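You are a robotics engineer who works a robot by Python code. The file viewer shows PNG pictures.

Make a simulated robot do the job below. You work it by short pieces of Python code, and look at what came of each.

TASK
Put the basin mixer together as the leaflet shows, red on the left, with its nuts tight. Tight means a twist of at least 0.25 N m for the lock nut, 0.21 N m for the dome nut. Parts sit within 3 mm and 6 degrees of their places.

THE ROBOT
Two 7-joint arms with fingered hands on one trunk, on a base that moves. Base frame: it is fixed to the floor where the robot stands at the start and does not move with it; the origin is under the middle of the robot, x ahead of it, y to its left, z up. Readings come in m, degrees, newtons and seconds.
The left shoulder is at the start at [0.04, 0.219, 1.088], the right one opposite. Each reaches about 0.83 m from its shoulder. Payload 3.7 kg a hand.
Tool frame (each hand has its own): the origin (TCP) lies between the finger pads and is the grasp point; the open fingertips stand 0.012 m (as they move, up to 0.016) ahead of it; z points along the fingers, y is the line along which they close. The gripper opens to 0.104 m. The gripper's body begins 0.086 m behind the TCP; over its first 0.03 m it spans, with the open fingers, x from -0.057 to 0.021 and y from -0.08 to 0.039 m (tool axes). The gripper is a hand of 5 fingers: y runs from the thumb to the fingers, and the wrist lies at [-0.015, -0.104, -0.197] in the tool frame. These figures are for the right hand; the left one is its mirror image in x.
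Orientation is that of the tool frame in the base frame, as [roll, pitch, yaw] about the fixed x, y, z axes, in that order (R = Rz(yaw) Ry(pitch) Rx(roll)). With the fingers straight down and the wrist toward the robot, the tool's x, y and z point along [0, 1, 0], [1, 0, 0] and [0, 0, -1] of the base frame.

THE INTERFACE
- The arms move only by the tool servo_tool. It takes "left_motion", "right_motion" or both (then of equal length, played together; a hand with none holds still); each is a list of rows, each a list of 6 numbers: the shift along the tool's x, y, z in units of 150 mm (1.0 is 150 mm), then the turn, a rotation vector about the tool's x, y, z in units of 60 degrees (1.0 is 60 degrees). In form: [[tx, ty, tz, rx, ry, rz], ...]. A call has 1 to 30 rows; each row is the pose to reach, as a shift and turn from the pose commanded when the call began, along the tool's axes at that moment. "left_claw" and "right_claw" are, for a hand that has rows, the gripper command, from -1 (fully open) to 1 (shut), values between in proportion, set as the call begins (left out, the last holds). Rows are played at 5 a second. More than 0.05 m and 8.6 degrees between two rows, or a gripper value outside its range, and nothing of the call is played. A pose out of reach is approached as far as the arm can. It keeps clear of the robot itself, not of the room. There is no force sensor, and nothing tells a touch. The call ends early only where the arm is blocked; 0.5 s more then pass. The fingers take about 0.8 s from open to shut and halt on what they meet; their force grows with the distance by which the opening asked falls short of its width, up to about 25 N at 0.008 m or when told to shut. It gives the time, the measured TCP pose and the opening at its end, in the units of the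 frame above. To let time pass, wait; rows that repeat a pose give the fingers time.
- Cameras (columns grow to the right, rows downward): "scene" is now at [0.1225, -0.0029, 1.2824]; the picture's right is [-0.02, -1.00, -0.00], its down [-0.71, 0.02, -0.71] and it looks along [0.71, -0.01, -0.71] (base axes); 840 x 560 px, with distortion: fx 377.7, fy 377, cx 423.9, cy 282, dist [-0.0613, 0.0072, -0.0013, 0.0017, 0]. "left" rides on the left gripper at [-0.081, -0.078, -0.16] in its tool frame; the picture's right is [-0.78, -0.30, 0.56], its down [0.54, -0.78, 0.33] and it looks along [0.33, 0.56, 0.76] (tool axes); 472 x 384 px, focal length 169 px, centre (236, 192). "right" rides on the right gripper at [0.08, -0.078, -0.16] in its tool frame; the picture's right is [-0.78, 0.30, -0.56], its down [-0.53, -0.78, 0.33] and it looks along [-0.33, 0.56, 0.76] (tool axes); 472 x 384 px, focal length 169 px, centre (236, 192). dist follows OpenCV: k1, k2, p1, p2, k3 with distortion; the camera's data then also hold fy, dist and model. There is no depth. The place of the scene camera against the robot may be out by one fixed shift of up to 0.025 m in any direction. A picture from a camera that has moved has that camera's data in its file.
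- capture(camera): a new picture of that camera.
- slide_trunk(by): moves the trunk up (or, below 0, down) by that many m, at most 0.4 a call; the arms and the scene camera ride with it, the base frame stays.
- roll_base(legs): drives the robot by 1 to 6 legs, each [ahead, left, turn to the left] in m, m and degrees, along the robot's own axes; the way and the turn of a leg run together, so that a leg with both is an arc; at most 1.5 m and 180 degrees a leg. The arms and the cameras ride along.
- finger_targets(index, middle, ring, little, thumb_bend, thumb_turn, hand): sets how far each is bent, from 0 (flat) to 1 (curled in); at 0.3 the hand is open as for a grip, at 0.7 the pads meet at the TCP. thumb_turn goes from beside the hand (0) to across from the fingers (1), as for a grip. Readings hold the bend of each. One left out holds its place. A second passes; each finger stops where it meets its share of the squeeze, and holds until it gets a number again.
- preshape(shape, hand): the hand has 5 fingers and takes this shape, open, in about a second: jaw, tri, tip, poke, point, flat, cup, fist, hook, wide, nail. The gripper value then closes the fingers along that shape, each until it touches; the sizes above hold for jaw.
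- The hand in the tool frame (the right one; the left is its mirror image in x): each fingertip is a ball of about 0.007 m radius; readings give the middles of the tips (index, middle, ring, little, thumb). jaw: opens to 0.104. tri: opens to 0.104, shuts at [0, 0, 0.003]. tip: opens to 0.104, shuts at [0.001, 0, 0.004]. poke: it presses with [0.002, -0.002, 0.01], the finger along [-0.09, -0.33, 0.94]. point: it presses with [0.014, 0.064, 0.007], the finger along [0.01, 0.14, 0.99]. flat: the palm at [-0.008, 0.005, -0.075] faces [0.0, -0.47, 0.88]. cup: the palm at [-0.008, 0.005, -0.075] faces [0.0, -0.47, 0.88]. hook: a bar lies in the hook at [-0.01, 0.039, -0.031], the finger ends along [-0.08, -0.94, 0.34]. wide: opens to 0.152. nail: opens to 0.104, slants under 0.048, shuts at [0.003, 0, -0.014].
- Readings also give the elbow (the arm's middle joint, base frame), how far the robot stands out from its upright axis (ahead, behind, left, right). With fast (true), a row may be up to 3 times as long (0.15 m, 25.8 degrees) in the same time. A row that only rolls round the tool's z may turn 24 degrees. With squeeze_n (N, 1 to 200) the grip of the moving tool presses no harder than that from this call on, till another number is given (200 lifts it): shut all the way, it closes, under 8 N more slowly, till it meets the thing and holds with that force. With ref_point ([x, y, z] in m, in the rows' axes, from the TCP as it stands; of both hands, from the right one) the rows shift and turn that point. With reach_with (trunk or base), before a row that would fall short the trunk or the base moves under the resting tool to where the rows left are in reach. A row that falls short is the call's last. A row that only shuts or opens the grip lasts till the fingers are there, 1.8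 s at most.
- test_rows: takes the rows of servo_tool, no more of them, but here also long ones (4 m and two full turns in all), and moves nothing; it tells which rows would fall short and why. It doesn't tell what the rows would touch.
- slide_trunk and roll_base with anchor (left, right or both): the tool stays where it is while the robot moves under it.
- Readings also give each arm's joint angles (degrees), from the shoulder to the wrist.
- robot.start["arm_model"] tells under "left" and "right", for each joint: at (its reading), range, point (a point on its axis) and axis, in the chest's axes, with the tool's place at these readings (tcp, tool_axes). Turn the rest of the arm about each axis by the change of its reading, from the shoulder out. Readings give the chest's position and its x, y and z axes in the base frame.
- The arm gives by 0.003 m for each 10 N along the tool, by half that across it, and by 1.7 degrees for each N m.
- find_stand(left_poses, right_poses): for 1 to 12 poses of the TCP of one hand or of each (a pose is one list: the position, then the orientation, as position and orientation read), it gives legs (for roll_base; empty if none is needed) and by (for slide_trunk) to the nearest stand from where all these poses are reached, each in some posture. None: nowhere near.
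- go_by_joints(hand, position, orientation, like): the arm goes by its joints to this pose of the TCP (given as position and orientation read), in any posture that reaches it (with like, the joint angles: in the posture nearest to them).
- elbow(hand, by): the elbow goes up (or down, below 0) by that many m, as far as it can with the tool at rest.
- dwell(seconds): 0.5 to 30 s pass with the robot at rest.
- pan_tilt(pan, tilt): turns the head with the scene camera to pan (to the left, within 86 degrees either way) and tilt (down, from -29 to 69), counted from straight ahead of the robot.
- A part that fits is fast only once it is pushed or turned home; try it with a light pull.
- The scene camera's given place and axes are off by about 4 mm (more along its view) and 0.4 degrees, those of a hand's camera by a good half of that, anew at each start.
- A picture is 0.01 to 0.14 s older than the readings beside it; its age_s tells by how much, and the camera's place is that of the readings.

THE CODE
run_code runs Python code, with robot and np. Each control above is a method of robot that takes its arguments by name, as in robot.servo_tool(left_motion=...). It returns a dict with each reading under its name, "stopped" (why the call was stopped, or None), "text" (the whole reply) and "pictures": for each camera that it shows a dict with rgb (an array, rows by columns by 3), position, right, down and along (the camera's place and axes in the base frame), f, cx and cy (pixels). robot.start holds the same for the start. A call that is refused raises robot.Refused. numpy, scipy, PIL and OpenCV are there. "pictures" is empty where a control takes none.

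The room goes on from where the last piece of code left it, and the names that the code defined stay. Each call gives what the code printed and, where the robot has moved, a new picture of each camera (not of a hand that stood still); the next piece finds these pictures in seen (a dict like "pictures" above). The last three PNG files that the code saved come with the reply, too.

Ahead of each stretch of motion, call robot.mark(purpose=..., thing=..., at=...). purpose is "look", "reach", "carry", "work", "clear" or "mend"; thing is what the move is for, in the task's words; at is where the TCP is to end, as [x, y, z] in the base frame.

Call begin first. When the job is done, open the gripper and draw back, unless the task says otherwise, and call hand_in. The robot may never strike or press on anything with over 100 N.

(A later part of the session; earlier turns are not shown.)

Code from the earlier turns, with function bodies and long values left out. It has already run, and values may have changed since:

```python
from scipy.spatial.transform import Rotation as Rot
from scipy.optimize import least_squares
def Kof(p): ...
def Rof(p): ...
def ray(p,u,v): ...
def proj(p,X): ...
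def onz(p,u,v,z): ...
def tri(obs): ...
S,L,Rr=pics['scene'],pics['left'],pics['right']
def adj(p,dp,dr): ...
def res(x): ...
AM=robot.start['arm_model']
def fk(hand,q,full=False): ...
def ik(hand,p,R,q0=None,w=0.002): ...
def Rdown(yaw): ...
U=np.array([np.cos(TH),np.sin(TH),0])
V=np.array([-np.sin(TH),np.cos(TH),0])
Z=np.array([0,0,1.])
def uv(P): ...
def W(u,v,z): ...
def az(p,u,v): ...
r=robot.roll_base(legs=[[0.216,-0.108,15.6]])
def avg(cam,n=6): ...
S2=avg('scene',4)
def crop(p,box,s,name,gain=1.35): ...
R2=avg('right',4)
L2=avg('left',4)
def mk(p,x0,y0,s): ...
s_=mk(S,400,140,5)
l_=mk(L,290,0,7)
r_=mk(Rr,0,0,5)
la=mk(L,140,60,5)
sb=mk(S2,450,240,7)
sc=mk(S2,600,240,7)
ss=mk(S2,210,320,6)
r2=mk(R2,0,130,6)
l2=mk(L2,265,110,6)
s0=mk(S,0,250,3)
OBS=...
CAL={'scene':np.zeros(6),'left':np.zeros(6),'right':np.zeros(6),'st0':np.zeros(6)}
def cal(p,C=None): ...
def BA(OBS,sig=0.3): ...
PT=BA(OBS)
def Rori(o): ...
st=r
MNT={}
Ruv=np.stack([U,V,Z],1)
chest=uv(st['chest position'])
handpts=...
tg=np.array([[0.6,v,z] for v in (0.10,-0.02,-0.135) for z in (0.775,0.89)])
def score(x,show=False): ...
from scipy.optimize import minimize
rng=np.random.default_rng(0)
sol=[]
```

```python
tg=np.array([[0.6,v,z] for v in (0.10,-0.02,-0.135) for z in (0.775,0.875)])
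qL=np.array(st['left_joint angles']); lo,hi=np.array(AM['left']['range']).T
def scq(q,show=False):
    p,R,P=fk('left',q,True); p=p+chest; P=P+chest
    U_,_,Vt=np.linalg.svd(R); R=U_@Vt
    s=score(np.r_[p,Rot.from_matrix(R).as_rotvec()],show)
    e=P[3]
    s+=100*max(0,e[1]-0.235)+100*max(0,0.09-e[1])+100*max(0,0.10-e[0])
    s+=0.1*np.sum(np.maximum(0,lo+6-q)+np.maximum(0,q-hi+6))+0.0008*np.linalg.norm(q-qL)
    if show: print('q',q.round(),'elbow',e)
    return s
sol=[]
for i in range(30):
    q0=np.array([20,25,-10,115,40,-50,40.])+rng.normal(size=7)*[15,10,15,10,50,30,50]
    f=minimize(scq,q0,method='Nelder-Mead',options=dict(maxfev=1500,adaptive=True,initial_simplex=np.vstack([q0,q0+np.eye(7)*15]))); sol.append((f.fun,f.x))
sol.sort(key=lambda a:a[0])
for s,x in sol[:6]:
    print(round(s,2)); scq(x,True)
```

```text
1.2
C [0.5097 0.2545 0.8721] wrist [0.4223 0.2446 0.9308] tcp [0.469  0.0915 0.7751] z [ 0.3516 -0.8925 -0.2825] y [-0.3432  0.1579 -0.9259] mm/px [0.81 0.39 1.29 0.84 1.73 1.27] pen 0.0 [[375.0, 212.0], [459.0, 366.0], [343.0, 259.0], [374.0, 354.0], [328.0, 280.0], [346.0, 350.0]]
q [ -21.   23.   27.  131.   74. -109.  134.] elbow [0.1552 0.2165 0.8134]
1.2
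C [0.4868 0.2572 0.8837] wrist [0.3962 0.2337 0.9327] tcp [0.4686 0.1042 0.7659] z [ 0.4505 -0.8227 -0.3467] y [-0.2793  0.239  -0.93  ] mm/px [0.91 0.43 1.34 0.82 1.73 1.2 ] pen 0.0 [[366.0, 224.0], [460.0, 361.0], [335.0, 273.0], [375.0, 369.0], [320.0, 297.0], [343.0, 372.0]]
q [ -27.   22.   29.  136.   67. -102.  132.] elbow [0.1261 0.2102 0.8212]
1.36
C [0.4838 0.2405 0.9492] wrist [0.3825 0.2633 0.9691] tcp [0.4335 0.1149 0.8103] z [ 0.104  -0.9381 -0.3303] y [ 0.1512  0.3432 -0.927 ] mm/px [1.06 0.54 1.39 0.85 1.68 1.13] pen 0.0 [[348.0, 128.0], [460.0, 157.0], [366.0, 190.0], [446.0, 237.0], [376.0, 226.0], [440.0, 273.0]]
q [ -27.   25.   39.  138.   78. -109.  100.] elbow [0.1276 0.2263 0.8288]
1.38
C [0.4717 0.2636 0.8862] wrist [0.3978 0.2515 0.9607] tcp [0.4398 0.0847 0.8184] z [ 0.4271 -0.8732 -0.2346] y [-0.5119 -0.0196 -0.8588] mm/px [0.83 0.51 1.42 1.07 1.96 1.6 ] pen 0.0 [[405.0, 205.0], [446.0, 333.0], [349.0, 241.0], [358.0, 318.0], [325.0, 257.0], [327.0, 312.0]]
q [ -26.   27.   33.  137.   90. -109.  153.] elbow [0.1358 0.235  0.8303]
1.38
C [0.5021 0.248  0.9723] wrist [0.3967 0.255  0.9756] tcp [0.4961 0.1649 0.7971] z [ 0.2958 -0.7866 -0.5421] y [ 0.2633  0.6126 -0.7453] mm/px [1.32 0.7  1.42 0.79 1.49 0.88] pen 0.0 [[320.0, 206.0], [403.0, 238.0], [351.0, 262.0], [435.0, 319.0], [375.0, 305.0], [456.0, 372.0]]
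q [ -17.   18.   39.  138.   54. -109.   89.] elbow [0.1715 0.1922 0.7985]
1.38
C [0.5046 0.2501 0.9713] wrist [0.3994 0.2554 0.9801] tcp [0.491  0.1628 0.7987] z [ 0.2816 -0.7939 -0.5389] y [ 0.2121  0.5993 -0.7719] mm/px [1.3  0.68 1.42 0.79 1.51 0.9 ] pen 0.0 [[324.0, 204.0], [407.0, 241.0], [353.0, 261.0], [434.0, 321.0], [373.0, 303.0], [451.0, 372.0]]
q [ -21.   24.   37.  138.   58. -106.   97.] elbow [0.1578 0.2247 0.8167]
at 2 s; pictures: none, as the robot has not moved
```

```python
qW=np.array([-27.5,23.5,33,136,72,-105,116.])
scq(qW,True)
hp=np.vstack([handpts,[[0,0.074,0],[0.05,0.074,-0.02],[0,-0.068,0.01]]])
for t in np.linspace(0,1,13):
    q=qL+(qW-qL)*t; p,R,P=fk('left',q,True); H=hp@R.T+p+chest
    over=H[H[:,0]>0.49]
    print(round(t,2),'tcp',(p+chest).round(3),'elb',(P[3]+chest).round(3),'wr',(P[5]+chest).round(3),'maxv %.3f maxu %.3f'%(H[:,1].max(),H[:,0].max()),'minz over table',over[:,2].min().round(3) if len(over) else None)
```

```text
C [0.4908 0.2517 0.9071] wrist [0.3918 0.2501 0.9441] tcp [0.4515 0.1093 0.7814] z [ 0.2811 -0.9023 -0.327 ] y [-0.0964  0.3124 -0.945 ] mm/px [0.93 0.43 1.31 0.79 1.66 1.12] pen 0.69 [[372.0, 179.0], [494.0, 275.0], [362.0, 240.0], [428.0, 322.0], [357.0, 272.0], [402.0, 340.0]]
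q [ -28.   24.   33.  136.   72. -105.  116.] elbow [0.125  0.2197 0.8264]
0.0 tcp [0.748 0.032 1.067] elb [0.523 0.23  1.069] wr [0.643 0.047 1.264] maxv 0.092 maxu 0.822 minz over table 1.055
0.08 tcp [0.733 0.015 1.027] elb [0.517 0.229 1.025] wr [0.644 0.058 1.228] maxv 0.103 maxu 0.807 minz over table 1.015
0.17 tcp [0.716 0.003 0.991] elb [0.505 0.228 0.983] wr [0.642 0.073 1.191] maxv 0.116 maxu 0.788 minz over table 0.973
0.25 tcp [ 0.696 -0.003  0.96 ] elb [0.485 0.227 0.943] wr [0.637 0.09  1.154] maxv 0.130 maxu 0.767 minz over table 0.933
0.33 tcp [ 0.676 -0.004  0.932] elb [0.46  0.226 0.906] wr [0.626 0.109 1.118] maxv 0.145 maxu 0.745 minz over table 0.892
0.42 tcp [ 0.654 -0.001  0.906] elb [0.428 0.225 0.874] wr [0.611 0.129 1.082] maxv 0.160 maxu 0.723 minz over table 0.854
0.5 tcp [0.631 0.006 0.882] elb [0.392 0.224 0.847] wr [0.592 0.15  1.049] maxv 0.181 maxu 0.698 minz over table 0.819
0.58 tcp [0.607 0.018 0.86 ] elb [0.352 0.224 0.826] wr [0.567 0.171 1.018] maxv 0.204 maxu 0.669 minz over table 0.79
0.67 tcp [0.581 0.033 0.839] elb [0.308 0.223 0.811] wr [0.537 0.191 0.992] maxv 0.226 maxu 0.653 minz over table 0.764
0.75 tcp [0.552 0.05  0.821] elb [0.262 0.222 0.804] wr [0.504 0.209 0.97 ] maxv 0.245 maxu 0.629 minz over table 0.744
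0.83 tcp [0.521 0.069 0.804] elb [0.216 0.221 0.804] wr [0.467 0.225 0.955] maxv 0.261 maxu 0.598 minz over table 0.736
0.92 tcp [0.487 0.089 0.791] elb [0.17  0.221 0.811] wr [0.43  0.239 0.946] maxv 0.275 maxu 0.561 minz over table 0.721
1.0 tcp [0.452 0.109 0.781] elb [0.125 0.22  0.826] wr [0.392 0.25  0.945] maxv 0.285 maxu 0.519 minz over table 0.908
at 2 s; pictures: none, as the robot has not moved
```

```python
def scq2(q):
    p,R=fk('left',q); p=p+chest; C=p+R@MNT['left'][0]
    H=hp@R.T+p
    return scq(q)+30*abs(C[2]-0.92)+100*np.sum(np.maximum(0,np.minimum(H[:,0]-0.47,0.81-H[:,2])))+100*np.sum(np.maximum(0,H[:,1]-0.29))
f=minimize(scq2,qW,method='Nelder-Mead',options=dict(maxfev=4000,adaptive=True,initial_simplex=np.vstack([qW,qW+np.eye(7)*5])))
qW=f.x; scq(qW,True)
pW,RW=fk('left',qW); pW=pW+chest; U_,_,Vt=np.linalg.svd(RW); RW=U_@Vt
# intermediate: higher, hand pitched like the arm
best=None
for dq in ([18,-2,-5,4,0,0,-10],[25,-3,-12,4,0,0,-10],[30,-3,-15,4,0,0,-15]):
    qI=qW+dq; print(dq)
    for t in np.linspace(0.4,1,5):
        q=qL+(qI-qL)*t; p,R,P=fk('left',q,True); H=hp@R.T+p+chest
        print(round(t,2),'tcp',(p+chest).round(3),'elb',(P[3]+chest).round(3),'wr',(P[5]+chest).round(3),'maxv %.3f maxu %.3f minz %.3f'%(H[:,1].max(),H[:,0].max(),H[:,2].min()))
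```

```text
C [0.4904 0.2559 0.92  ] wrist [0.3907 0.2556 0.9553] tcp [0.4524 0.1114 0.7964] z [ 0.2815 -0.9098 -0.305 ] y [-0.0779  0.2951 -0.9523] mm/px [1.02 0.53 1.42 0.9  1.78 1.24] pen 0.0 [[360.0, 171.0], [460.0, 250.0], [353.0, 229.0], [411.0, 300.0], [349.0, 261.0], [390.0, 322.0]]
q [ -26.   24.   35.  137.   75. -107.  117.] elbow [0.13   0.2219 0.8254]
[18, -2, -5, 4, 0, 0, -10]
0.4 tcp [ 0.664 -0.014  0.966] elb [0.462 0.222 0.906] wr [0.605 0.114 1.14 ] maxv 0.149 maxu 0.733 minz 0.927
0.55 tcp [ 0.63  -0.005  0.941] elb [0.414 0.219 0.858] wr [0.574 0.148 1.094] maxv 0.180 maxu 0.697 minz 0.883
0.7 tcp [0.595 0.015 0.918] elb [0.355 0.216 0.823] wr [0.532 0.18  1.054] maxv 0.217 maxu 0.655 minz 0.845
0.85 tcp [0.556 0.04  0.896] elb [0.288 0.213 0.802] wr [0.481 0.207 1.024] maxv 0.245 maxu 0.604 minz 0.816
1.0 tcp [0.512 0.066 0.877] elb [0.217 0.21  0.798] wr [0.423 0.226 1.007] maxv 0.262 maxu 0.553 minz 0.796
[25, -3, -12, 4, 0, 0, -10]
0.4 tcp [ 0.663 -0.025  0.975] elb [0.472 0.219 0.916] wr [0.604 0.1   1.15 ] maxv 0.136 maxu 0.733 minz 0.939
0.55 tcp [ 0.63  -0.022  0.953] elb [0.43  0.215 0.869] wr [0.576 0.129 1.109] maxv 0.161 maxu 0.698 minz 0.898
0.7 tcp [ 0.597 -0.01   0.935] elb [0.378 0.211 0.832] wr [0.54  0.158 1.071] maxv 0.194 maxu 0.661 minz 0.864
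0.85 tcp [0.562 0.009 0.917] elb [0.318 0.207 0.806] wr [0.495 0.183 1.039] maxv 0.222 maxu 0.616 minz 0.837
1.0 tcp [0.524 0.03  0.9  ] elb [0.254 0.203 0.795] wr [0.444 0.202 1.018] maxv 0.241 maxu 0.568 minz 0.816
[30, -3, -15, 4, 0, 0, -15]
0.4 tcp [ 0.664 -0.028  0.983] elb [0.478 0.219 0.924] wr [0.602 0.095 1.159] maxv 0.132 maxu 0.735 minz 0.950
0.55 tcp [ 0.631 -0.028  0.964] elb [0.441 0.214 0.878] wr [0.576 0.122 1.121] maxv 0.153 maxu 0.699 minz 0.914
0.7 tcp [ 0.599 -0.018  0.948] elb [0.394 0.21  0.84 ] wr [0.543 0.149 1.086] maxv 0.185 maxu 0.665 minz 0.883
0.85 tcp [ 0.566 -0.003  0.933] elb [0.339 0.207 0.812] wr [0.501 0.173 1.055] maxv 0.212 maxu 0.625 minz 0.857
1.0 tcp [0.53  0.016 0.918] elb [0.28  0.202 0.796] wr [0.453 0.192 1.033] maxv 0.231 maxu 0.579 minz 0.836
at 2 s; pictures: none, as the robot has not moved
```

```python
def clr(q):
    p,R,P=fk('left',q,True); H=hp@R.T+p+chest; e=P[3]+chest
    d_tab=np.maximum(0.505-H[:,0],H[:,2]-0.765)
    d_slab=np.max(np.c_[0.53-H[:,0],H[:,1]-0.15,H[:,2]-0.81],1)
    d_post=np.maximum(np.hypot(H[:,0]-0.6,H[:,1]+0.02)-0.02,H[:,2]-0.86)
    d_leaf=np.maximum(0.70+np.clip(H[:,2]-0.765,0,0.26)*0.5-H[:,0],H[:,2]-1.025)
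    return min(d_tab.min(),d_slab.min(),d_post.min()-0.02,d_leaf.min()+0.01,(0.35-H[:,1]).min(),0.35-0.075-e[1],(H[:,0]-0.30).min())
def pc(qI):
    c=[clr(qL+(qI-qL)*t) for t in np.linspace(0.1,1,10)]+[clr(qI+(qW-qI)*t) for t in np.linspace(0.1,.9,7)]
    return np.sum(np.maximum(0,0.06-np.array(c))**2)*1e4+0.01*(np.linalg.norm(qI-qL)+np.linalg.norm(qW-qI))+np.sum(np.maximum(0,lo+5-qI)+np.maximum(0,qI-hi+5))
q0=qW+[25,-3,-5,2,-10,10,-30]
f=minimize(pc,q0,method='Nelder-Mead',options=dict(maxfev=1500,adaptive=True,initial_simplex=np.vstack([q0,q0+np.eye(7)*10])))
qI=f.x; print(qI.round(),f.fun)
for a,b in ((qL,qI),(qI,qW)):
  for t in np.linspace(0.2,1,5):
    q=a+(b-a)*t; p,R,P=fk('left',q,True); print((p+chest).round(3),(P[3]+chest).round(3),round(clr(q),3))
```

```text
[  40.   18.   34.  139.   35. -110.   83.] 57.103583885315444
[0.734 0.014 1.094] [0.521 0.222 1.029] 0.053
[0.72  0.028 1.12 ] [0.513 0.215 0.988] 0.06
[0.705 0.069 1.137] [0.498 0.208 0.947] 0.067
[0.682 0.132 1.139] [0.475 0.2   0.907] 0.075
[0.645 0.205 1.123] [0.445 0.193 0.87 ] 0.049
[0.64  0.184 1.04 ] [0.389 0.199 0.832] 0.06
[0.616 0.164 0.962] [0.326 0.204 0.807] 0.059
[0.574 0.145 0.892] [0.259 0.21  0.798] 0.035
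[0.518 0.128 0.836] [0.193 0.216 0.804] 0.005
[0.452 0.111 0.796] [0.13  0.222 0.825] 0.035
at 2 s; pictures: none, as the robot has not moved
```

```python
from scipy.spatial.transform import Slerp
CMD={}
def meas(st,h): return uv(st[h+'_position']),Ruv.T@Rori(st[h+'_orientation'])
for h in ('left','right'): CMD[h]=meas(st,h)
def path(h,wps,v=0.035,w=7.0,blend=0.03,vend=0.25,start=None):
    """wps: list of (pos, R[, step]) in table axes; smooth rows through them"""
    p0,R0=start or CMD[h]; P=[np.array(p0)];Rs=[R0];sp=[]
    for wp in wps:
        P.append(np.array(wp[0],float));Rs.append(Rs[-1] if wp[1] is None else wp[1]);sp.append(wp[2] if len(wp)>2 else v)
    T=[0]
    for i in range(len(wps)):
        a=np.degrees(Rot.from_matrix(Rs[i].T@Rs[i+1]).magnitude())
        T.append(T[-1]+max(np.linalg.norm(P[i+1]-P[i])/sp[i],a/w,1e-3))
    T=np.array(T); P=np.array(P); sl=Slerp(T,Rot.from_matrix(Rs))
    hw=min(1.0,T[-1]/2) if blend else 0.01
    n=max(1,int(np.ceil(T[-1]+2*hw-0.3))); out=[]
    for k in range(1,n+1):
        t=-hw+(T[-1]+2*hw)*k/n
        ts=np.clip(t+np.linspace(-hw,hw,21),0,T[-1])
        pp=np.array([np.interp(ts,T,P[:,j]).mean() for j in range(3)])
        out.append((pp,sl(ts).mean().as_matrix()))
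    out[-1]=(P[-1],Rs[-1]); return out
def rows(h,poses,start=None):
    p0,R0=start or CMD[h]
    return [[float(x) for x in np.r_[R0.T@(p-p0)/0.15,np.degrees(Rot.from_matrix(R0.T@R).as_rotvec())/60]] for p,R in poses]
def simq(h,poses,q):
    out=[]
    for p,R in poses:
        q,e=ik(h,p-chest,R,q,w=0.02); out.append((q,e,fk(h,q,True)[2][3]+chest))
    return out
Rm=Slerp([0,1],Rot.from_matrix([CMD['left'][1],RW]))
ps=path('left',[((0.62,0.09,1.0),Rm(0.35).as_matrix()),((0.47,0.11,0.90),Rm(0.8).as_matrix()),(pW,RW,0.025)])
print(len(ps))
for (p,R),(q,e,el) in zip(ps,simq('left',ps,qL)): print(p.round(3),q.round(),round(e,2),el.round(3),round(clr(q),3))
print(robot.test_rows(left_motion=rows('left',ps))['text'])
```

```text
20
[0.744 0.033 1.061] [  82.   30.  -44.   97.   53. -110.   46.] 0.0 [0.522 0.232 1.064] 0.043
[0.728 0.04  1.053] [  80.   32.  -42.  100.   55. -112.   51.] 0.0 [0.516 0.242 1.056] 0.033
[0.707 0.05  1.043] [  80.   37.  -44.  104.   61. -112.   60.] 0.0 [0.501 0.264 1.056] 0.011
[0.685 0.06  1.032] [  78.   42.  -44.  108.   66. -112.   69.] 0.0 [0.486 0.284 1.053] -0.009
[0.664 0.07  1.022] [  76.   46.  -42.  112.   71. -112.   76.] 0.0 [0.469 0.302 1.047] -0.027
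[0.642 0.08  1.011] [  72.   50.  -39.  115.   75. -112.   83.] 0.0 [0.45  0.318 1.038] -0.043
[0.622 0.088 1.   ] [  68.   54.  -36.  119.   79. -111.   90.] 0.0 [0.429 0.334 1.03 ] -0.059
[0.602 0.092 0.988] [  63.   59.  -34.  122.   83. -109.   97.] 0.0 [0.406 0.348 1.025] -0.073
[0.582 0.095 0.975] [  58.   63.  -31.  126.   87. -105.  103.] 0.0 [0.38  0.362 1.023] -0.087
[0.563 0.098 0.962] [ 52.  69. -29. 129.  90. -99. 108.] 0.0 [0.348 0.377 1.028] -0.102
[0.544 0.1   0.949] [ 46.  77. -27. 133.  94. -91. 113.] 0.0 [0.311 0.391 1.046] -0.116
[0.525 0.103 0.936] [ 41.  88. -30. 136.  99. -79. 115.] 0.0 [0.269 0.4   1.083] -0.125
[0.505 0.105 0.924] [ 40.  98. -37. 139. 103. -67. 116.] 0.0 [0.234 0.399 1.123] -0.124
[0.486 0.108 0.911] [ 40. 105. -45. 141. 106. -57. 116.] 0.02 [0.207 0.393 1.151] -0.118
[0.472 0.11  0.894] [ 39. 109. -52. 141. 109. -50. 113.] 0.48 [0.195 0.388 1.165] -0.113
[0.465 0.11  0.871] [ 37. 110. -58. 141. 108. -43. 114.] 0.42 [0.195 0.387 1.168] -0.112
[0.461 0.111 0.846] [ 34. 109. -64. 141. 105. -36. 117.] 0.01 [0.2   0.389 1.167] -0.114
[0.457 0.111 0.821] [ 31. 107. -69. 139. 104. -31. 117.] 0.0 [0.207 0.392 1.158] -0.117
[0.454 0.111 0.803] [ 30. 106. -73. 137. 105. -26. 117.] 0.0 [0.214 0.394 1.15 ] -0.119
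[0.452 0.111 0.796] [ 29. 105. -74. 137. 105. -25. 116.] 0.0 [0.216 0.395 1.146] -0.12
every row is in reach
left fingertips at the last pose, as now bent (base frame): [[0.403, 0.245, 0.741], [0.389, 0.235, 0.739], [0.372, 0.229, 0.739], [0.35, 0.236, 0.748], [0.415, 0.212, 0.852]]
at 2 s; pictures: scene
```

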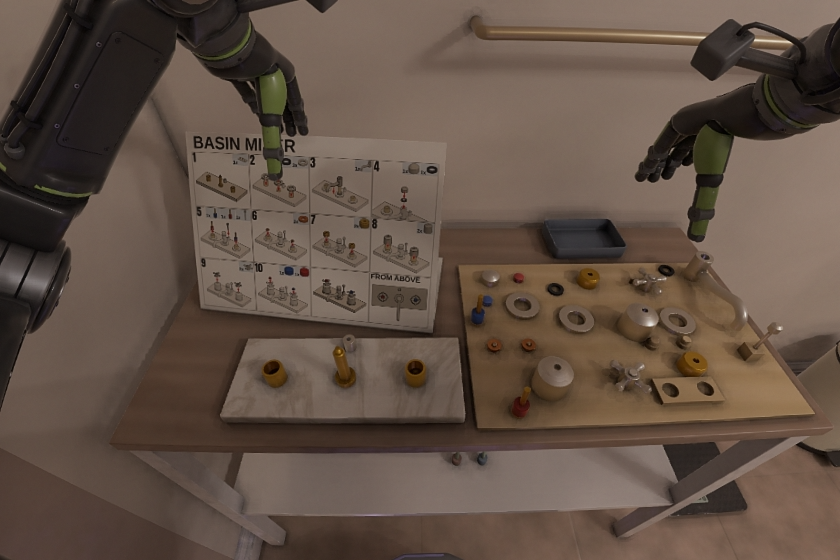

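```python
def pc(qI):
    c=[clr(qL+(qI-qL)*t) for t in np.linspace(0.2,1,10)]
    p,R=fk('left',qI)
    return np.sum(np.maximum(0,0.06-np.array(c))**2)*1e4+0.02*np.linalg.norm(qW-qI)+np.sum(np.maximum(0,lo+6-qI)+np.maximum(0,qI-hi+6))+30*np.linalg.norm(p+chest-pW)
q0=qW+[35,-3,-5,2,-20,0,-30]
f=minimize(pc,q0,method='Nelder-Mead',options=dict(maxfev=2500,adaptive=True,initial_simplex=np.vstack([q0,q0+np.eye(7)*10])))
qI=f.x; print(qI.round(),f.fun)
for t in np.linspace(0.2,1,5):
    q=qL+(qI-qL)*t; p,R,P=fk('left',q,True); print((p+chest).round(3),(P[3]+chest).round(3),round(clr(q),3))
pI,RI=fk('left',qI); pI=pI+chest; U_,_,Vt=np.linalg.svd(RI); RI=U_@Vt
Rm=Slerp([0,1],Rot.from_matrix([RI,RW]))
ps=path('left',[((0.465,0.115,0.86),Rm(0.7).as_matrix()),(pW,RW,0.025)],start=(pI,RI))
for (p,R),(q,e,el) in zip(ps,simq('left',ps,qI)): print(p.round(3),q.round(),round(e,2),el.round(3),round(clr(q),3))
```

```text
[   6.   17.   40.  138.   74. -109.   94.] 7.122315602315695
[ 0.712 -0.005  1.039] [0.513 0.221 0.996] 0.054
[ 0.678 -0.009  1.021] [0.483 0.213 0.927] 0.062
[0.645 0.016 1.003] [0.434 0.205 0.866] 0.07
[0.607 0.058 0.978] [0.368 0.196 0.82 ] 0.053
[0.559 0.105 0.95 ] [0.289 0.187 0.792] 0.057
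[0.555 0.106 0.945] [   5.   17.   40.  138.   75. -110.   95.] 0.0 [0.285 0.187 0.791] 0.053
[0.542 0.107 0.933] [   3.   17.   42.  140.   75. -112.   98.] 0.0 [0.273 0.187 0.79 ] 0.04
[0.524 0.109 0.916] [  -2.   18.   42.  141.   77. -112.  102.] 0.0 [0.245 0.196 0.791] 0.022
[0.505 0.111 0.898] [  -7.   20.   43.  141.   79. -112.  106.] 0.21 [0.219 0.204 0.795] 0.024
[0.486 0.113 0.88 ] [ -13.   21.   44.  141.   80. -112.  109.] 0.37 [0.193 0.21  0.801] 0.021
[0.471 0.114 0.861] [ -17.   21.   44.  141.   80. -112.  111.] 0.32 [0.171 0.212 0.807] 0.027
[0.461 0.114 0.84 ] [ -20.   21.   42.  141.   78. -112.  113.] 0.0 [0.155 0.208 0.809] 0.037
[0.457 0.113 0.818] [ -22.   20.   39.  139.   75. -112.  114.] 0.0 [0.147 0.204 0.81 ] 0.036
[0.454 0.112 0.802] [ -23.   20.   37.  137.   74. -112.  115.] 0.0 [0.143 0.201 0.811] 0.033
[0.452 0.111 0.796] [ -23.   20.   37.  137.   73. -112.  115.] 0.0 [0.142 0.201 0.811] 0.035
at 2 s; pictures: none, as the robot has not moved
```

```python
def eul(R): return [float(a) for a in Rot.from_matrix(Ruv@R).as_euler('xyz',degrees=True)]
def base(p): return [round(float(a),4) for a in W(*p)]
robot.mark(purpose="look",thing="leaflet and basin mixer stubs",at=base(pW))
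r=robot.go_by_joints(hand='left',position=base(pI),orientation=eul(RI),like=[float(a) for a in qI])
print(r['stopped'],r['left_joint angles'],uv(r['left_elbow']),meas(r,'left')[0],pI,r['chest position'])
```

```text
stopped (left hand): the arm was blocked; the commanded pose is now the measured one [52.2, 41.1, -25.5, 110.7, 61.0, -97.0, 57.1] [0.4497 0.2858 0.9507] [0.7019 0.0509 0.9551] [0.5595 0.1052 0.9496] [0.2314, -0.0775, 1.085]
at 5 s; pictures: scene, left
```

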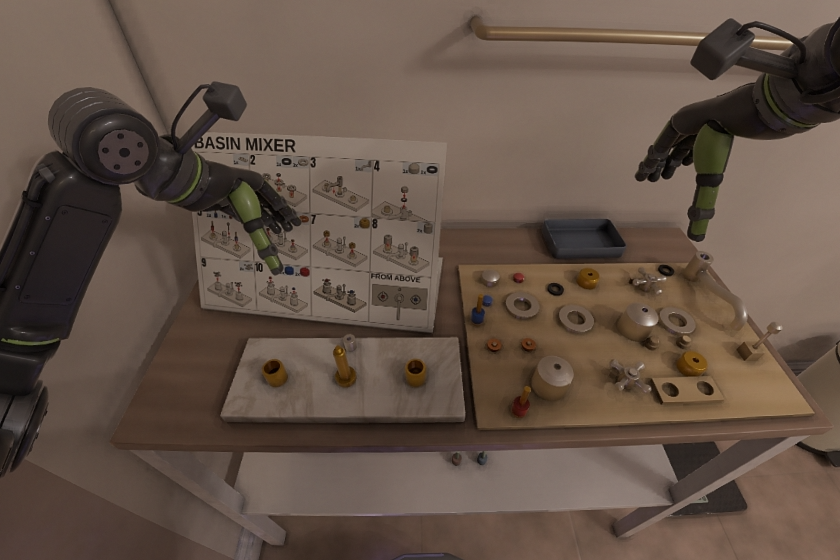

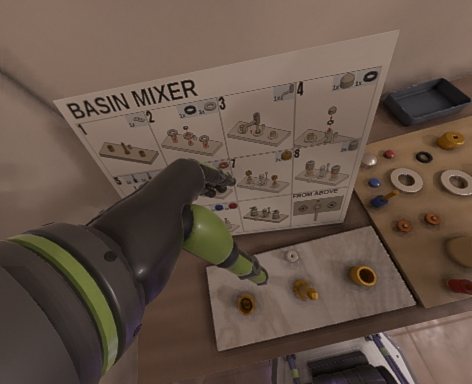

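```python
print(r['text'])
q=np.array(r['left_joint angles']); print((q-qL),(qI-qL))
L3=avg('left',3); L3['cam']='left'
crop(L3,(40,20,420,260),4,'a.png')
```

```text
time_s: 4.6
left_position: [0.6628, 0.2366, 0.9551]
left_orientation: [-170.3, 24.2, 115.0]
left_grip_width: 0.1038
left_shape: jaw
left_bend: [0.3, 0.3, 0.3, 0.3, 0.3, 0.97]
left_fingertips: [[-0.0059, 0.0574, 0.0024], [0.0108, 0.0583, 0.0042], [0.0277, 0.0599, 0.0], [0.0431, 0.0579, -0.02], [0.0005, -0.0586, 0.0019]]
left_joint angles: [52.2, 41.1, -25.5, 110.7, 61.0, -97.0, 57.1]
left_elbow: [0.357, 0.3956, 0.9507]
right_position: [0.7491, -0.2207, 1.0407]
right_orientation: [-179.9, -0.1, 105.5]
right_grip_width: 0.1038
right_shape: jaw
right_bend: [0.3, 0.3, 0.3, 0.3, 0.3, 0.97]
right_fingertips: [[0.0062, 0.0575, 0.0034], [-0.011, 0.0595, 0.0039], [-0.0284, 0.0593, 0.0006], [-0.0435, 0.0567, -0.0187], [0.0006, -0.0587, 0.002]]
right_joint angles: [74.9, 56.5, -38.5, 116.0, -111.8, 104.8, -135.7]
right_elbow: [0.5736, -0.4764, 1.0539]
trunk travel left (down, up): [-0.325, 0.147]
robot x, y, heading: [0.2267, -0.0778, 15.6]
stands out: [0.578, 0.387, 0.499, 0.557]
chest position: [0.2314, -0.0775, 1.085]
chest axes: [[0.9635, 0.2678, -0.0016], [-0.2678, 0.9635, 0.0007], [0.0017, -0.0003, 1.0]]
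head pan, tilt: [-1.2, 45.0]
stopped (left hand): the arm was blocked; the commanded pose is now the measured one
[-30.8  11.   19.3  14.9   8.2  11.9  13.1] [-77.021  -13.2911  84.7141  42.1811  21.4862  -0.1     49.9187]
at 5 s; pictures: a.png
```

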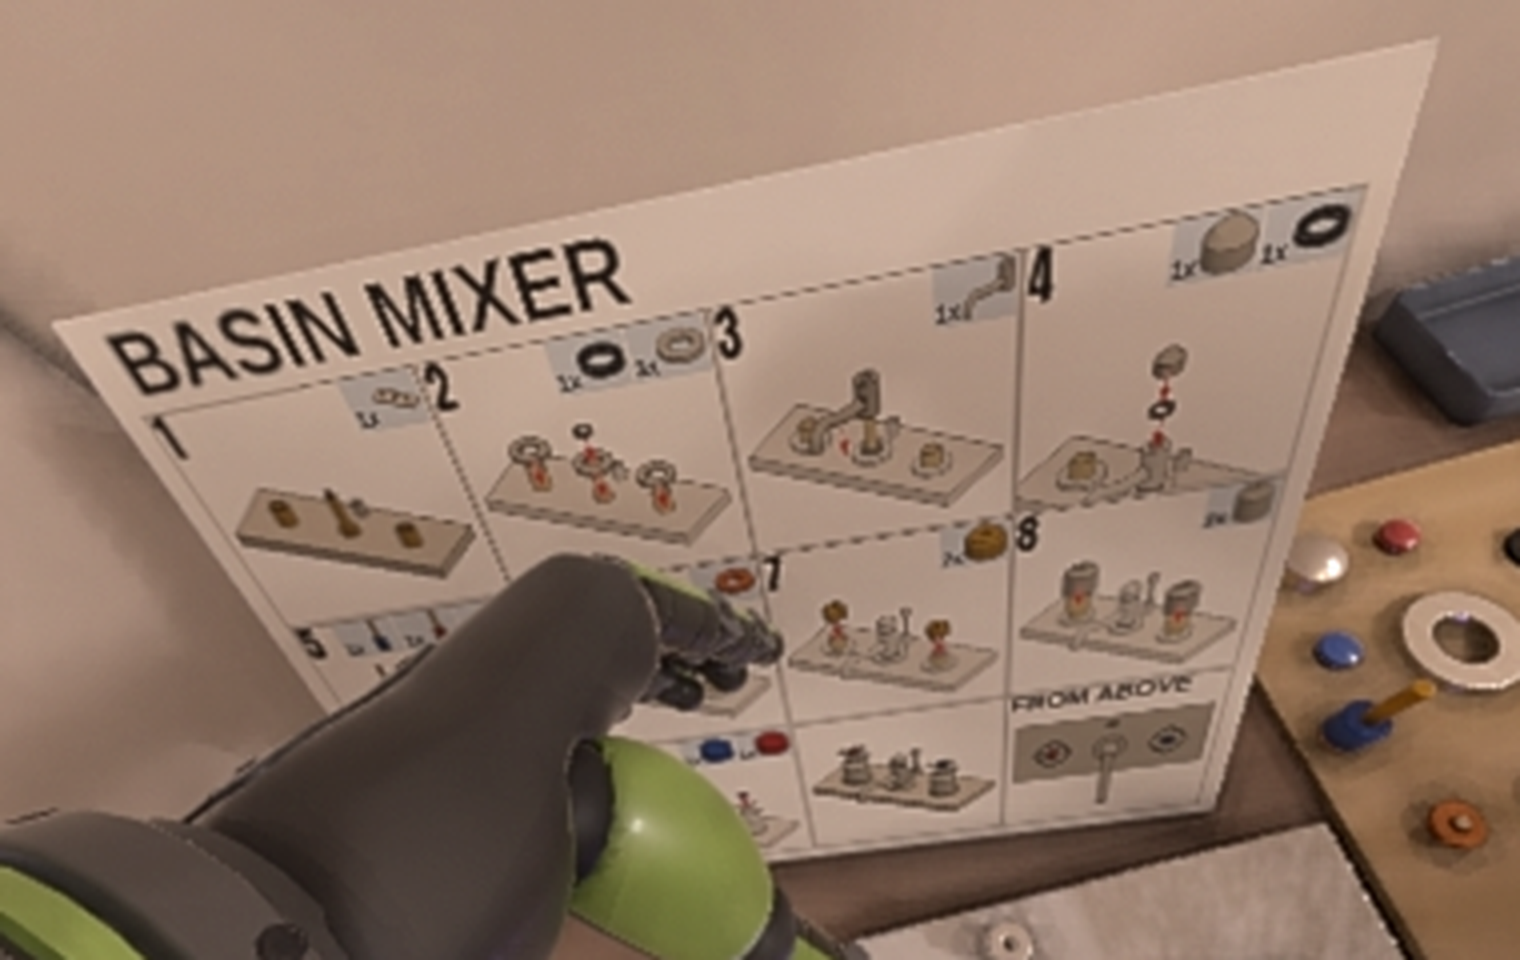

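```python
st=r; chest=uv(st['chest position']); CMD['left']=meas(st,'left')
qL=np.array(st['left_joint angles'])
def ik_e(hand,p,R,q0,ez):
    m=AM[hand]; lo,hi=np.array(m['range']).T
    def r(q):
        pp,RR,P=fk(hand,q,True)
        return np.r_[(pp+chest-p)*100,Rot.from_matrix(RR@R.T).as_rotvec()*20,(P[3][2]+chest[2]-ez)*10]
    f=least_squares(r,q0); return f.x
for ez in (0.93,0.90,0.87,0.85,0.84):
    q=ik_e('left',*CMD['left'],qL,ez); print(q.round(),(fk('left',q,True)[2][3]+chest).round(3))
def scq3(q,show=False):
    p,R,P=fk('left',q,True); H=hp@R.T+p+chest; e=P[3]+chest
    return scq(q,show)+0.1*max(0,q[3]-128)+0.1*max(0,abs(q[5])-90)+100*max(0,e[1]-0.21)+100*np.sum(np.maximum(0,np.minimum(H[:,0]-0.465,0.81-H[:,2])))+100*np.sum(np.maximum(0,H[:,1]-0.285))
sol=[]
for i in range(16):
    q0=np.array([-15,20,15,120,60,-60,80.])+rng.normal(size=7)*[10,5,10,5,30,20,40]
    f=minimize(scq3,q0,method='Nelder-Mead',options=dict(maxfev=2000,adaptive=True,initial_simplex=np.vstack([q0,q0+np.eye(7)*12]))); sol.append((f.fun,f.x))
sol.sort(key=lambda a:a[0])
for s,x in sol[:6]:
    print(round(s,2)); scq3(x,True)
```

```text
[  50.   35.  -19.  110.   56. -103.   53.] [0.454 0.259 0.93 ]
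[  47.   24.   -8.  110.   46. -113.   45.] [0.466 0.208 0.9  ]
[  46.    6.    6.  110.   25. -124.   27.] [0.482 0.119 0.882]
[  46.    6.    6.  110.   25. -124.   27.] [0.482 0.119 0.882]
[  46.    6.    6.  110.   25. -124.   27.] [0.481 0.119 0.882]
2.82
C [0.477  0.2316 0.9126] wrist [0.3736 0.2455 0.9296] tcp [0.4435 0.0716 0.8082] z [ 0.2246 -0.9686 -0.1063] y [ 0.1068  0.1329 -0.9854] mm/px [0.93 0.5  1.45 0.98 1.91 1.42] pen 0.0 [[343.0, 111.0], [460.0, 163.0], [339.0, 179.0], [403.0, 231.0], [338.0, 212.0], [382.0, 256.0]]
q [-32.  22.  33. 137.  83. -96. 106.] elbow [0.1  0.21 0.83]
2.87
C [0.4715 0.252  0.8858] wrist [0.3743 0.2467 0.927 ] tcp [0.45   0.0793 0.8001] z [ 0.3969 -0.9107 -0.1142] y [-0.1545  0.0564 -0.9864] mm/px [0.92 0.53 1.48 1.05 1.99 1.55] pen 0.0 [[371.0, 162.0], [460.0, 261.0], [339.0, 215.0], [379.0, 284.0], [324.0, 239.0], [349.0, 292.0]]
q [-32.  22.  33. 136.  82. -97. 124.] elbow [0.1  0.21 0.83]
2.94
C [0.4771 0.2318 0.9137] wrist [0.3735 0.246  0.9294] tcp [0.4442 0.0754 0.8039] z [ 0.2194 -0.9667 -0.1319] y [ 0.1245  0.1619 -0.9789] mm/px [0.94 0.5  1.44 0.96 1.88 1.38] pen 0.03 [[342.0, 115.0], [462.0, 164.0], [341.0, 182.0], [408.0, 234.0], [341.0, 216.0], [388.0, 260.0]]
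q [-32.  22.  33. 137.  81. -96. 104.] elbow [0.1    0.2097 0.8298]
3.62
C [0.4017 0.155  0.9765] wrist [0.3784 0.2506 0.9381] tcp [0.3979 0.0772 0.7989] z [-0.3915 -0.7251 -0.5665] y [ 0.9068 -0.1992 -0.3716] mm/px [1.24 0.68 1.57 0.97 1.81 1.21] pen 0.31 [[164.0, 92.0], [163.0, -4.0], [238.0, 92.0], [270.0, 22.0], [287.0, 91.0], [330.0, 36.0]]
q [-30.  22.  35. 137.  84. -99.  24.] elbow [0.1107 0.21   0.8244]
4.64
C [0.4581 0.2207 0.9919] wrist [0.3652 0.2564 0.9563] tcp [0.4543 0.0719 0.8676] z [ 0.066  -0.994  -0.0873] y [ 0.619   0.1094 -0.7778] mm/px [1.43 1.   1.96 1.49 2.42 1.92] pen 0.1 [[231.0, 108.0], [290.0, 98.0], [267.0, 153.0], [317.0, 159.0], [289.0, 180.0], [332.0, 189.0]]
q [-30.  21.  40. 140.  91. -89.  79.] elbow [0.1073 0.2076 0.825 ]
6.23
C [0.4228 0.2226 0.9506] wrist [0.3726 0.2371 0.8588] tcp [0.5889 0.1818 0.8591] z [ 0.7409 -0.6653 -0.0914] y [0.67   0.7416 0.0329] mm/px [1.3  1.11 1.22 1.01 1.14 0.93] pen 4.36 [[236.0, 293.0], [296.0, 263.0], [290.0, 352.0], [358.0, 334.0], [339.0, 405.0], [413.0, 396.0]]
q [-26.   3.  34. 128.  77. -36.  29.] elbow [0.1162 0.1087 0.794 ]
at 5 s; pictures: none, as the robot has not moved
```

```python
robot.mark(purpose="mend",thing="left elbow off the wall",at=base(CMD['left'][0]))
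r=robot.elbow(hand='left',by=-0.04)
print(r['stopped'],r['left_joint angles'],uv(r['left_elbow']),meas(r,'left')[0],r['stands out'])
st=r; qL=np.array(st['left_joint angles']); CMD['left']=meas(st,'left'); chest=uv(st['chest position'])
hp=handpts
qW=np.array([-31,22,33,136,81,-97,114.]); scq(qW,True)
qI=np.array([2,19,28,137,74,-96,95.])
def ortho(R): U_,_,Vt=np.linalg.svd(R); return U_@Vt
for a,b in ((qL,qI),(qI,qW)):
  for t in np.linspace(0.2,1,5):
    q=a+(b-a)*t; p,R,P=fk('left',q,True); print((p+chest).round(3),(P[3]+chest).round(3),round(clr(q),3))
```

```text
None [47.1, 29.4, -12.9, 110.7, 51.0, -108.1, 49.5] [0.4588 0.2355 0.9129] [0.7021 0.0508 0.9553] [0.578, 0.387, 0.443, 0.557]
C [0.4808 0.2436 0.9   ] wrist [0.3791 0.2482 0.9285] tcp [0.4507 0.0801 0.8001] z [ 0.2995 -0.9452 -0.1303] y [-0.0163  0.1315 -0.9912] mm/px [0.93 0.51 1.45 0.99 1.92 1.44] pen 0.08 [[357.0, 141.0], [464.0, 218.0], [342.0, 202.0], [396.0, 265.0], [334.0, 231.0], [371.0, 282.0]]
q [-31.  22.  33. 136.  81. -97. 114.] elbow [0.1059 0.2119 0.8281]
[0.675 0.035 0.946] [0.431 0.227 0.876] 0.048
[0.65  0.029 0.942] [0.397 0.219 0.845] 0.054
[0.625 0.031 0.94 ] [0.359 0.211 0.82 ] 0.036
[0.599 0.041 0.94 ] [0.315 0.203 0.801] 0.034
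[0.572 0.055 0.94 ] [0.269 0.195 0.79 ] 0.05
[0.554 0.06  0.907] [0.235 0.199 0.79 ] 0.028
[0.532 0.065 0.876] [0.201 0.202 0.794] 0.032
[0.508 0.07  0.848] [0.168 0.205 0.801] 0.005
[0.48  0.075 0.823] [0.136 0.209 0.813] 0.019
[0.451 0.08  0.8  ] [0.106 0.212 0.828] 0.036
at 5 s; pictures: scene
```

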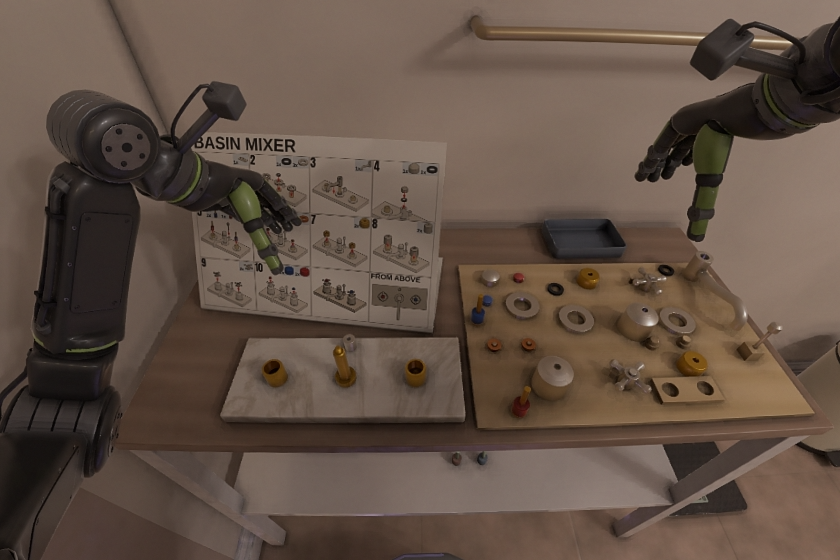

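```python
LOG=[]
def play(h,poses,claw=None,sq=None,**kw):
    global st
    for i in range(0,len(poses),30):
        ps=poses[i:i+30]; a={h+'_motion':rows(h,ps)}
        if claw is not None and i==0: a[h+'_claw']=float(claw)
        if sq is not None and i==0: a['squeeze_n']=sq
        st=robot.servo_tool(**a,**kw)
        if st['stopped']:
            print('STOPPED',st['stopped']); CMD[h]=meas(st,h); return st
        CMD[h]=ps[-1]; LOG.append((h,CMD[h],meas(st,h),st[h+'_joint angles'],st[h+'_grip_width'],st[h+'_fingertips'],st[h+'_shape']))
    return st
def rep(h='right',s=None):
    s=s or st; p,R=meas(s,h); c,Rc=CMD[h]
    print(h,'t',s['time_s'],'at',p,'err mm',((p-c)*1000).round(1),'rot',np.degrees(Rot.from_matrix(R@Rc.T).as_rotvec()).round(2),'w',s[h+'_grip_width'],'elb',uv(s[h+'_elbow']).round(3),'q',np.round(s[h+'_joint angles']).astype(int).tolist())
robot.mark(purpose="look",thing="basin mixer stubs",at=base(fk('left',qW)[0]+chest))
qs=[qL+(qI-qL)*t for t in np.linspace(0,1,9)[1:]]+[qI+(qW-qI)*t for t in np.linspace(0,1,8)[1:]]
ps=[(fk('left',q)[0]+chest,ortho(fk('left',q)[1])) for q in qs]
for i in range(0,15,3):
    play('left',ps[i:i+3],claw=0.8 if i==0 else None); rep('left'); print(qs[i+2].round(),st['stands out'])
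    if st['stopped'] or uv(st['left_elbow'])[1]>0.25: break
```

```text
Traceback (most recent call last):
  File "code23", line 21, in <module>
    play('left',ps[i:i+3],claw=0.8 if i==0 else None); rep('left'); print(qs[i+2].round(),st['stands out'])
    ~~~~^^^^^^^^^^^^^^^^^^^^^^^^^^^^^^^^^^^^^^^^^^^^^
  File "code23", line 9, in play
    st=robot.servo_tool(**a,**kw)
Refused: row 1 steps farther than a row can; nothing moved
at 5 s; pictures: scene
```

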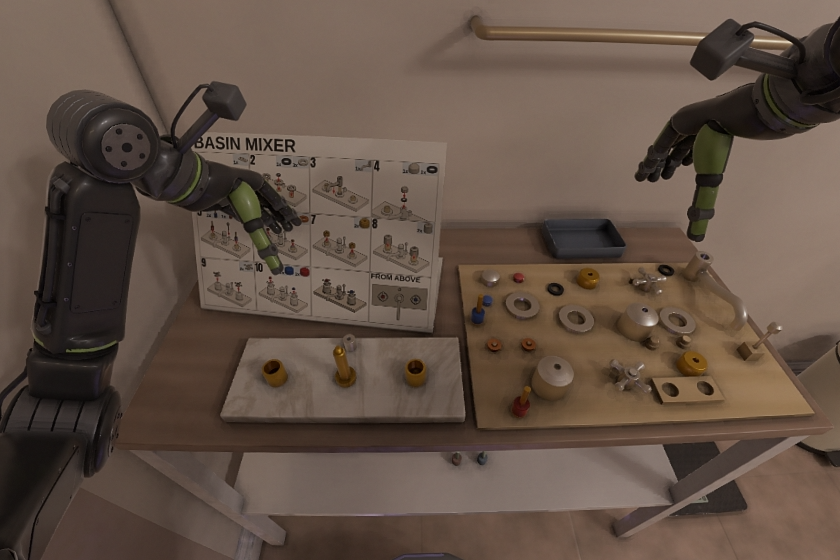

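```python
qs=[qL+(qI-qL)*t for t in np.linspace(0,1,13)[1:]]+[qI+(qW-qI)*t for t in np.linspace(0,1,9)[1:]]
ps=[(fk('left',q)[0]+chest,ortho(fk('left',q)[1])) for q in qs]
a=[CMD['left']]+ps
ang=[np.degrees(Rot.from_matrix(a[i][1].T@a[i+1][1]).magnitude()) for i in range(len(ps))]; print(np.round(ang,1))
if max(ang)<8.5:
  for i in range(0,20,4):
    play('left',ps[i:i+4],claw=0.8 if i==0 else None); rep('left'); print(qs[i+3].round(),st['stands out'])
    if st['stopped'] or uv(st['left_elbow'])[1]>0.25: break
```

```text
[6.  6.1 6.1 6.1 6.1 6.1 6.  6.  5.9 5.8 5.7 5.6 5.9 5.9 5.9 5.9 5.9 5.9 5.9 5.9]
left t 7.4 at [0.6562 0.0275 0.9399] err mm [-2.4 -2.  -2.7] rot [ 0.42  0.1  -0.15] w 0.0125 elb [0.395 0.264 0.877] q [32, 35, -5, 121, 64, -96, 70]
[  32.   26.    1.  119.   59. -104.   65.] [0.538, 0.387, 0.474, 0.556]
at 7 s; pictures: scene, left
```

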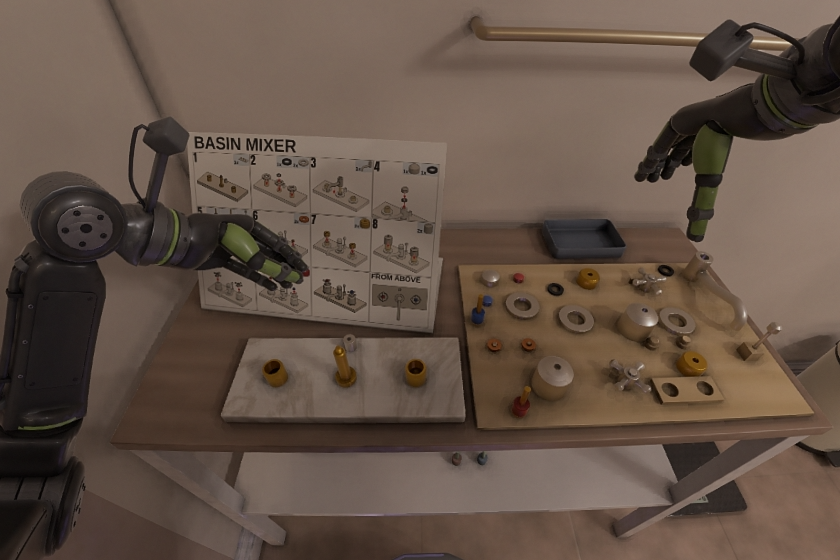

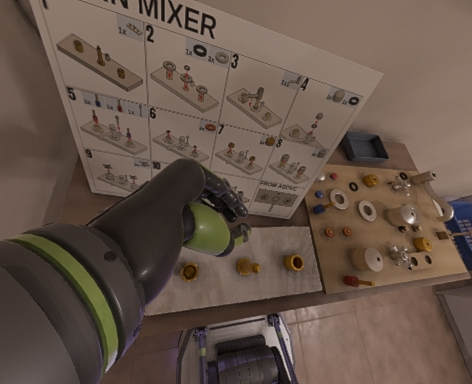

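```python
def jac(h,q):
    p,R=fk(h,q); J=np.zeros((6,7))
    for i in range(7):
        d=np.zeros(7);d[i]=0.01; p2,R2_=fk(h,q+d)
        J[:3,i]=(p2-p)/np.radians(0.01); J[3:,i]=Rot.from_matrix(ortho(R2_@R.T)).as_rotvec()/np.radians(0.01)
    return J
def mn(h,poses,q,Wt=np.ones(7)):
    out=[]
    for p,R in poses:
        for k in range(4):
            pp,RR=fk(h,q); e=np.r_[p-chest-pp,Rot.from_matrix(ortho(R@RR.T)).as_rotvec()]
            J=jac(h,q)*Wt; q=q+np.degrees(Wt*(np.linalg.pinv(J)@e))*(0.5 if k==0 else 1)
        out.append((q.copy(),fk(h,q,True)[2][3]+chest))
    return out
for q,e in mn('left',ps,qL)[3::4]: print(q.round(),e.round(3))
qn=np.array(st['left_joint angles']); print(fk('left',qn)[0]+chest, meas(st,'left')[0], fk('left',qL)[0]+chest, uv(st['chest position']))
for ez in (0.86,0.85,0.84,0.83,0.82):
    q=ik_e('left',*CMD['left'],qn,ez); print(q.round(),(fk('left',q,True)[2][3]+chest).round(3))
```

```text
[  32.   25.    1.  119.   58. -105.   64.] [0.411 0.217 0.853]
[  18.   19.   16.  128.   64. -104.   78.] [0.352 0.19  0.808]
[   6.   12.   31.  137.   71. -105.   92.] [0.292 0.157 0.781]
[  -7.    9.   36.  136.   72. -111.  100.] [0.222 0.142 0.774]
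[ -19.    6.   40.  136.   73. -118.  109.] [0.154 0.129 0.783]
[0.6533 0.0279 0.9407] [0.6562 0.0275 0.9399] [0.6988 0.0511 0.9543] [ 0.2021 -0.1362  1.0855]
[  32.   28.   -1.  119.   60. -102.   66.] [0.406 0.234 0.86 ]
[  32.   23.    3.  119.   57. -107.   63.] [0.413 0.209 0.85 ]
[  33.   15.    8.  119.   50. -114.   57.] [0.424 0.166 0.84 ]
[  34.    8.   12.  119.   44. -119.   52.] [0.433 0.133 0.838]
[  34.    8.   12.  119.   44. -119.   52.] [0.432 0.133 0.838]
at 7 s; pictures: none, as the robot has not moved
```

```python
CMD['left']=meas(st,'left')
robot.mark(purpose="mend",thing="left elbow off the wall",at=base(CMD['left'][0]))
st=robot.elbow(hand='left',by=-0.03); rep('left'); print(st['stands out'])
qL=np.array(st['left_joint angles'])
off=meas(st,'left')[0]-fk('left',qL)[0]
qI=np.array([0,17,26,133,76,-85,92.])
qs=[qL+(qI-qL)*t for t in np.linspace(0,1,9)[1:]]+[qI+(qW-qI)*t for t in np.linspace(0,1,7)[1:]]
ps=[(fk('left',q)[0]+off,ortho(fk('left',q)[1])) for q in qs]
a=[CMD['left']]+ps
ang=[np.degrees(Rot.from_matrix(a[i][1].T@a[i+1][1]).magnitude()) for i in range(len(ps))]; print(np.round(ang,1))
print([(p.round(3).tolist(),round(clr(q),3)) for (p,R),q in zip(ps,qs)])
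```

```text
left t 8.4 at [0.6564 0.0278 0.9395] err mm [ 0.2  0.3 -0.4] rot [-0.18 -0.09 -0.  ] w 0.0111 elb [0.406 0.216 0.85 ] q [31, 24, 2, 121, 58, -106, 64]
[0.538, 0.387, 0.416, 0.556]
[7.  6.8 6.8 6.8 6.8 6.7 6.7 6.6 8.3 8.3 8.3 8.3 8.3 8.3]
[([0.649, 0.024, 0.938], np.float64(0.049)), ([0.642, 0.022, 0.938], np.float64(0.038)), ([0.635, 0.022, 0.938], np.float64(0.029)), ([0.628, 0.023, 0.939], np.float64(0.023)), ([0.62, 0.027, 0.941], np.float64(0.019)), ([0.613, 0.033, 0.943], np.float64(0.018)), ([0.605, 0.04, 0.945], np.float64(0.021)), ([0.597, 0.049, 0.947], np.float64(0.026)), ([0.579, 0.054, 0.916], np.float64(0.029)), ([0.558, 0.059, 0.888], np.float64(0.01)), ([0.535, 0.064, 0.862], np.float64(0.019)), ([0.51, 0.069, 0.838], np.float64(0.004)), ([0.482, 0.074, 0.817], np.float64(0.014)), ([0.453, 0.079, 0.798], np.float64(0.036))]
at 8 s; pictures: scene
```

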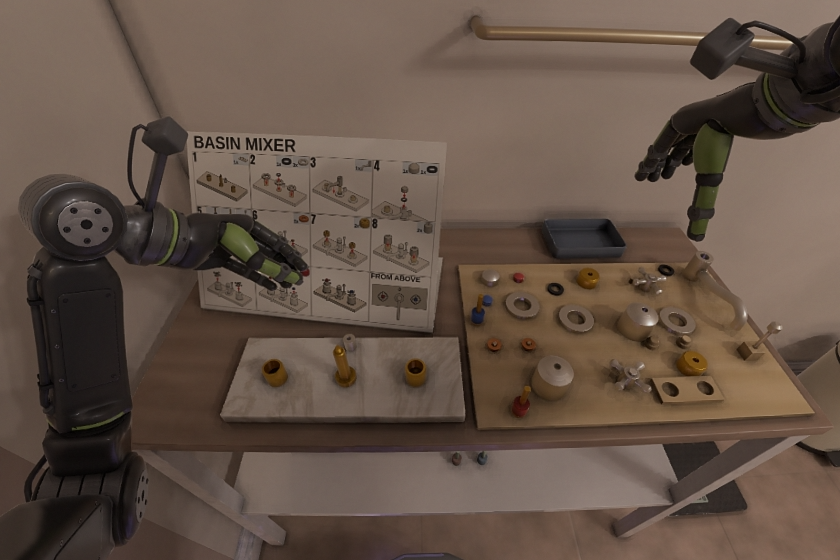

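```python
robot.mark(purpose="look",thing="basin mixer stubs",at=base(ps[-1][0]))
k=0
while k<len(ps):
    play('left',ps[k:k+3]); k+=3; rep('left'); print(qs[min(k,len(ps))-1].round(),st['stands out'])
    if st['stopped'] or uv(st['left_elbow'])[1]>0.243: break
print(k)
```

```text
left t 9.5 at [0.6343 0.0225 0.9406] err mm [-0.8  1.   2.4] rot [-0.51 -0.27  0.19] w 0.0111 elb [0.353 0.217 0.821] q [19, 24, 10, 125, 66, -95, 75]
[ 20.  22.  11. 125.  64. -98.  74.] [0.538, 0.387, 0.415, 0.556]
left t 10.5 at [0.6134 0.0332 0.9432] err mm [0.5 0.3 0.6] rot [-0.33 -0.43  0.36] w 0.0111 elb [0.3   0.183 0.792] q [8, 17, 21, 130, 70, -91, 84]
[  8.  19.  20. 130.  71. -90.  85.] [0.537, 0.387, 0.401, 0.556]
left t 12.1 at [0.58   0.0552 0.9185] err mm [0.9 1.3 2.2] rot [-0.32 -0.23 -0.09] w 0.0111 elb [0.247 0.163 0.782] q [-3, 13, 29, 133, 75, -92, 94]
[ -5.  18.  27. 134.  77. -87.  96.] [0.537, 0.387, 0.422, 0.556]
left t 13.2 at [0.51  0.068 0.838] err mm [ 0.2 -1.   0.3] rot [-0.06 -0.38  0.36] w 0.0111 elb [0.161 0.184 0.795] q [-18, 16, 32, 135, 77, -97, 105]
[-21.  20.  31. 135.  79. -93. 107.] [0.537, 0.388, 0.43, 0.556]
left t 14.3 at [0.4533 0.0783 0.8004] err mm [ 0.1 -0.8  2.1] rot [-0.27 -0.11  0.29] w 0.0111 elb [0.104 0.214 0.833] q [-31, 22, 32, 136, 81, -96, 114]
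[-31.  22.  33. 136.  81. -97. 114.] [0.537, 0.388, 0.434, 0.556]
15
at 14 s; pictures: scene, left
```

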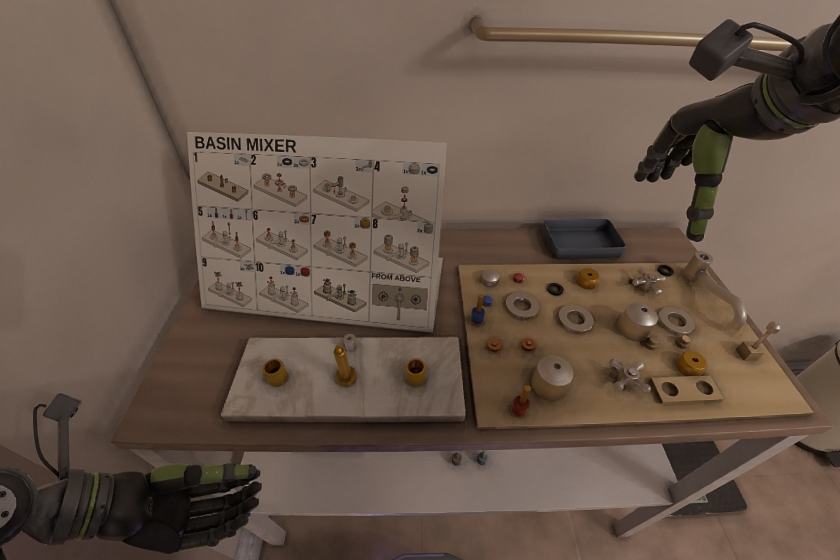

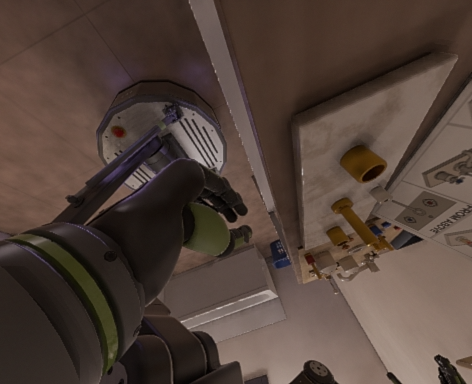

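```python
def snap(cam,n=3):
    rs=[robot.capture(camera=cam) for _ in range(n)]
    q=dict(rs[-1]['pictures'][cam]); q['f32']=np.mean([x['pictures'][cam]['rgb'].astype(np.float32) for x in rs],0); q['rgb']=q['f32'].round().astype(np.uint8)
    q['cam']=cam; q['st']={k:v for k,v in rs[-1].items() if k!='pictures'}; q['cmd']=dict(CMD)
    return q
L4=snap('left'); R4=snap('right'); S4=snap('scene')
print(L4['st'].keys())
for p in (L4,R4):
    h=p['cam']; s=p['st']
    if h+'_position' in s:
        Rt=Rori(s[h+'_orientation']); print(h,s[h+'_position'],s[h+'_orientation'],Rt.T@(p['position']-np.array(s[h+'_position'])),(Rt.T@Rof(p)).ravel())
print(st['left_position'],st['left_orientation'],st['right_position'],st['right_orientation'])
print(R2['position'],R4['position'],S2['position'],S4['position'],S2['along'],S4['along'])
print(L4['st']['text'])
```

```text
dict_keys(['stopped', 'text', 'taken'])
[0.4159, 0.1966, 0.8004] [-97.2, 1.4, -146.8] [0.7485, -0.2194, 1.0417] [-179.9, 0.0, 105.5]
[ 0.6505 -0.1641  1.2014] [ 0.6503 -0.1652  1.2019] [ 0.3495 -0.0469  1.2824] [ 0.347  -0.0472  1.2826] [ 0.6837  0.1751 -0.7084] [ 0.6851  0.1752 -0.7071]
taken
at 14 s; pictures: none, as the robot has not moved
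```

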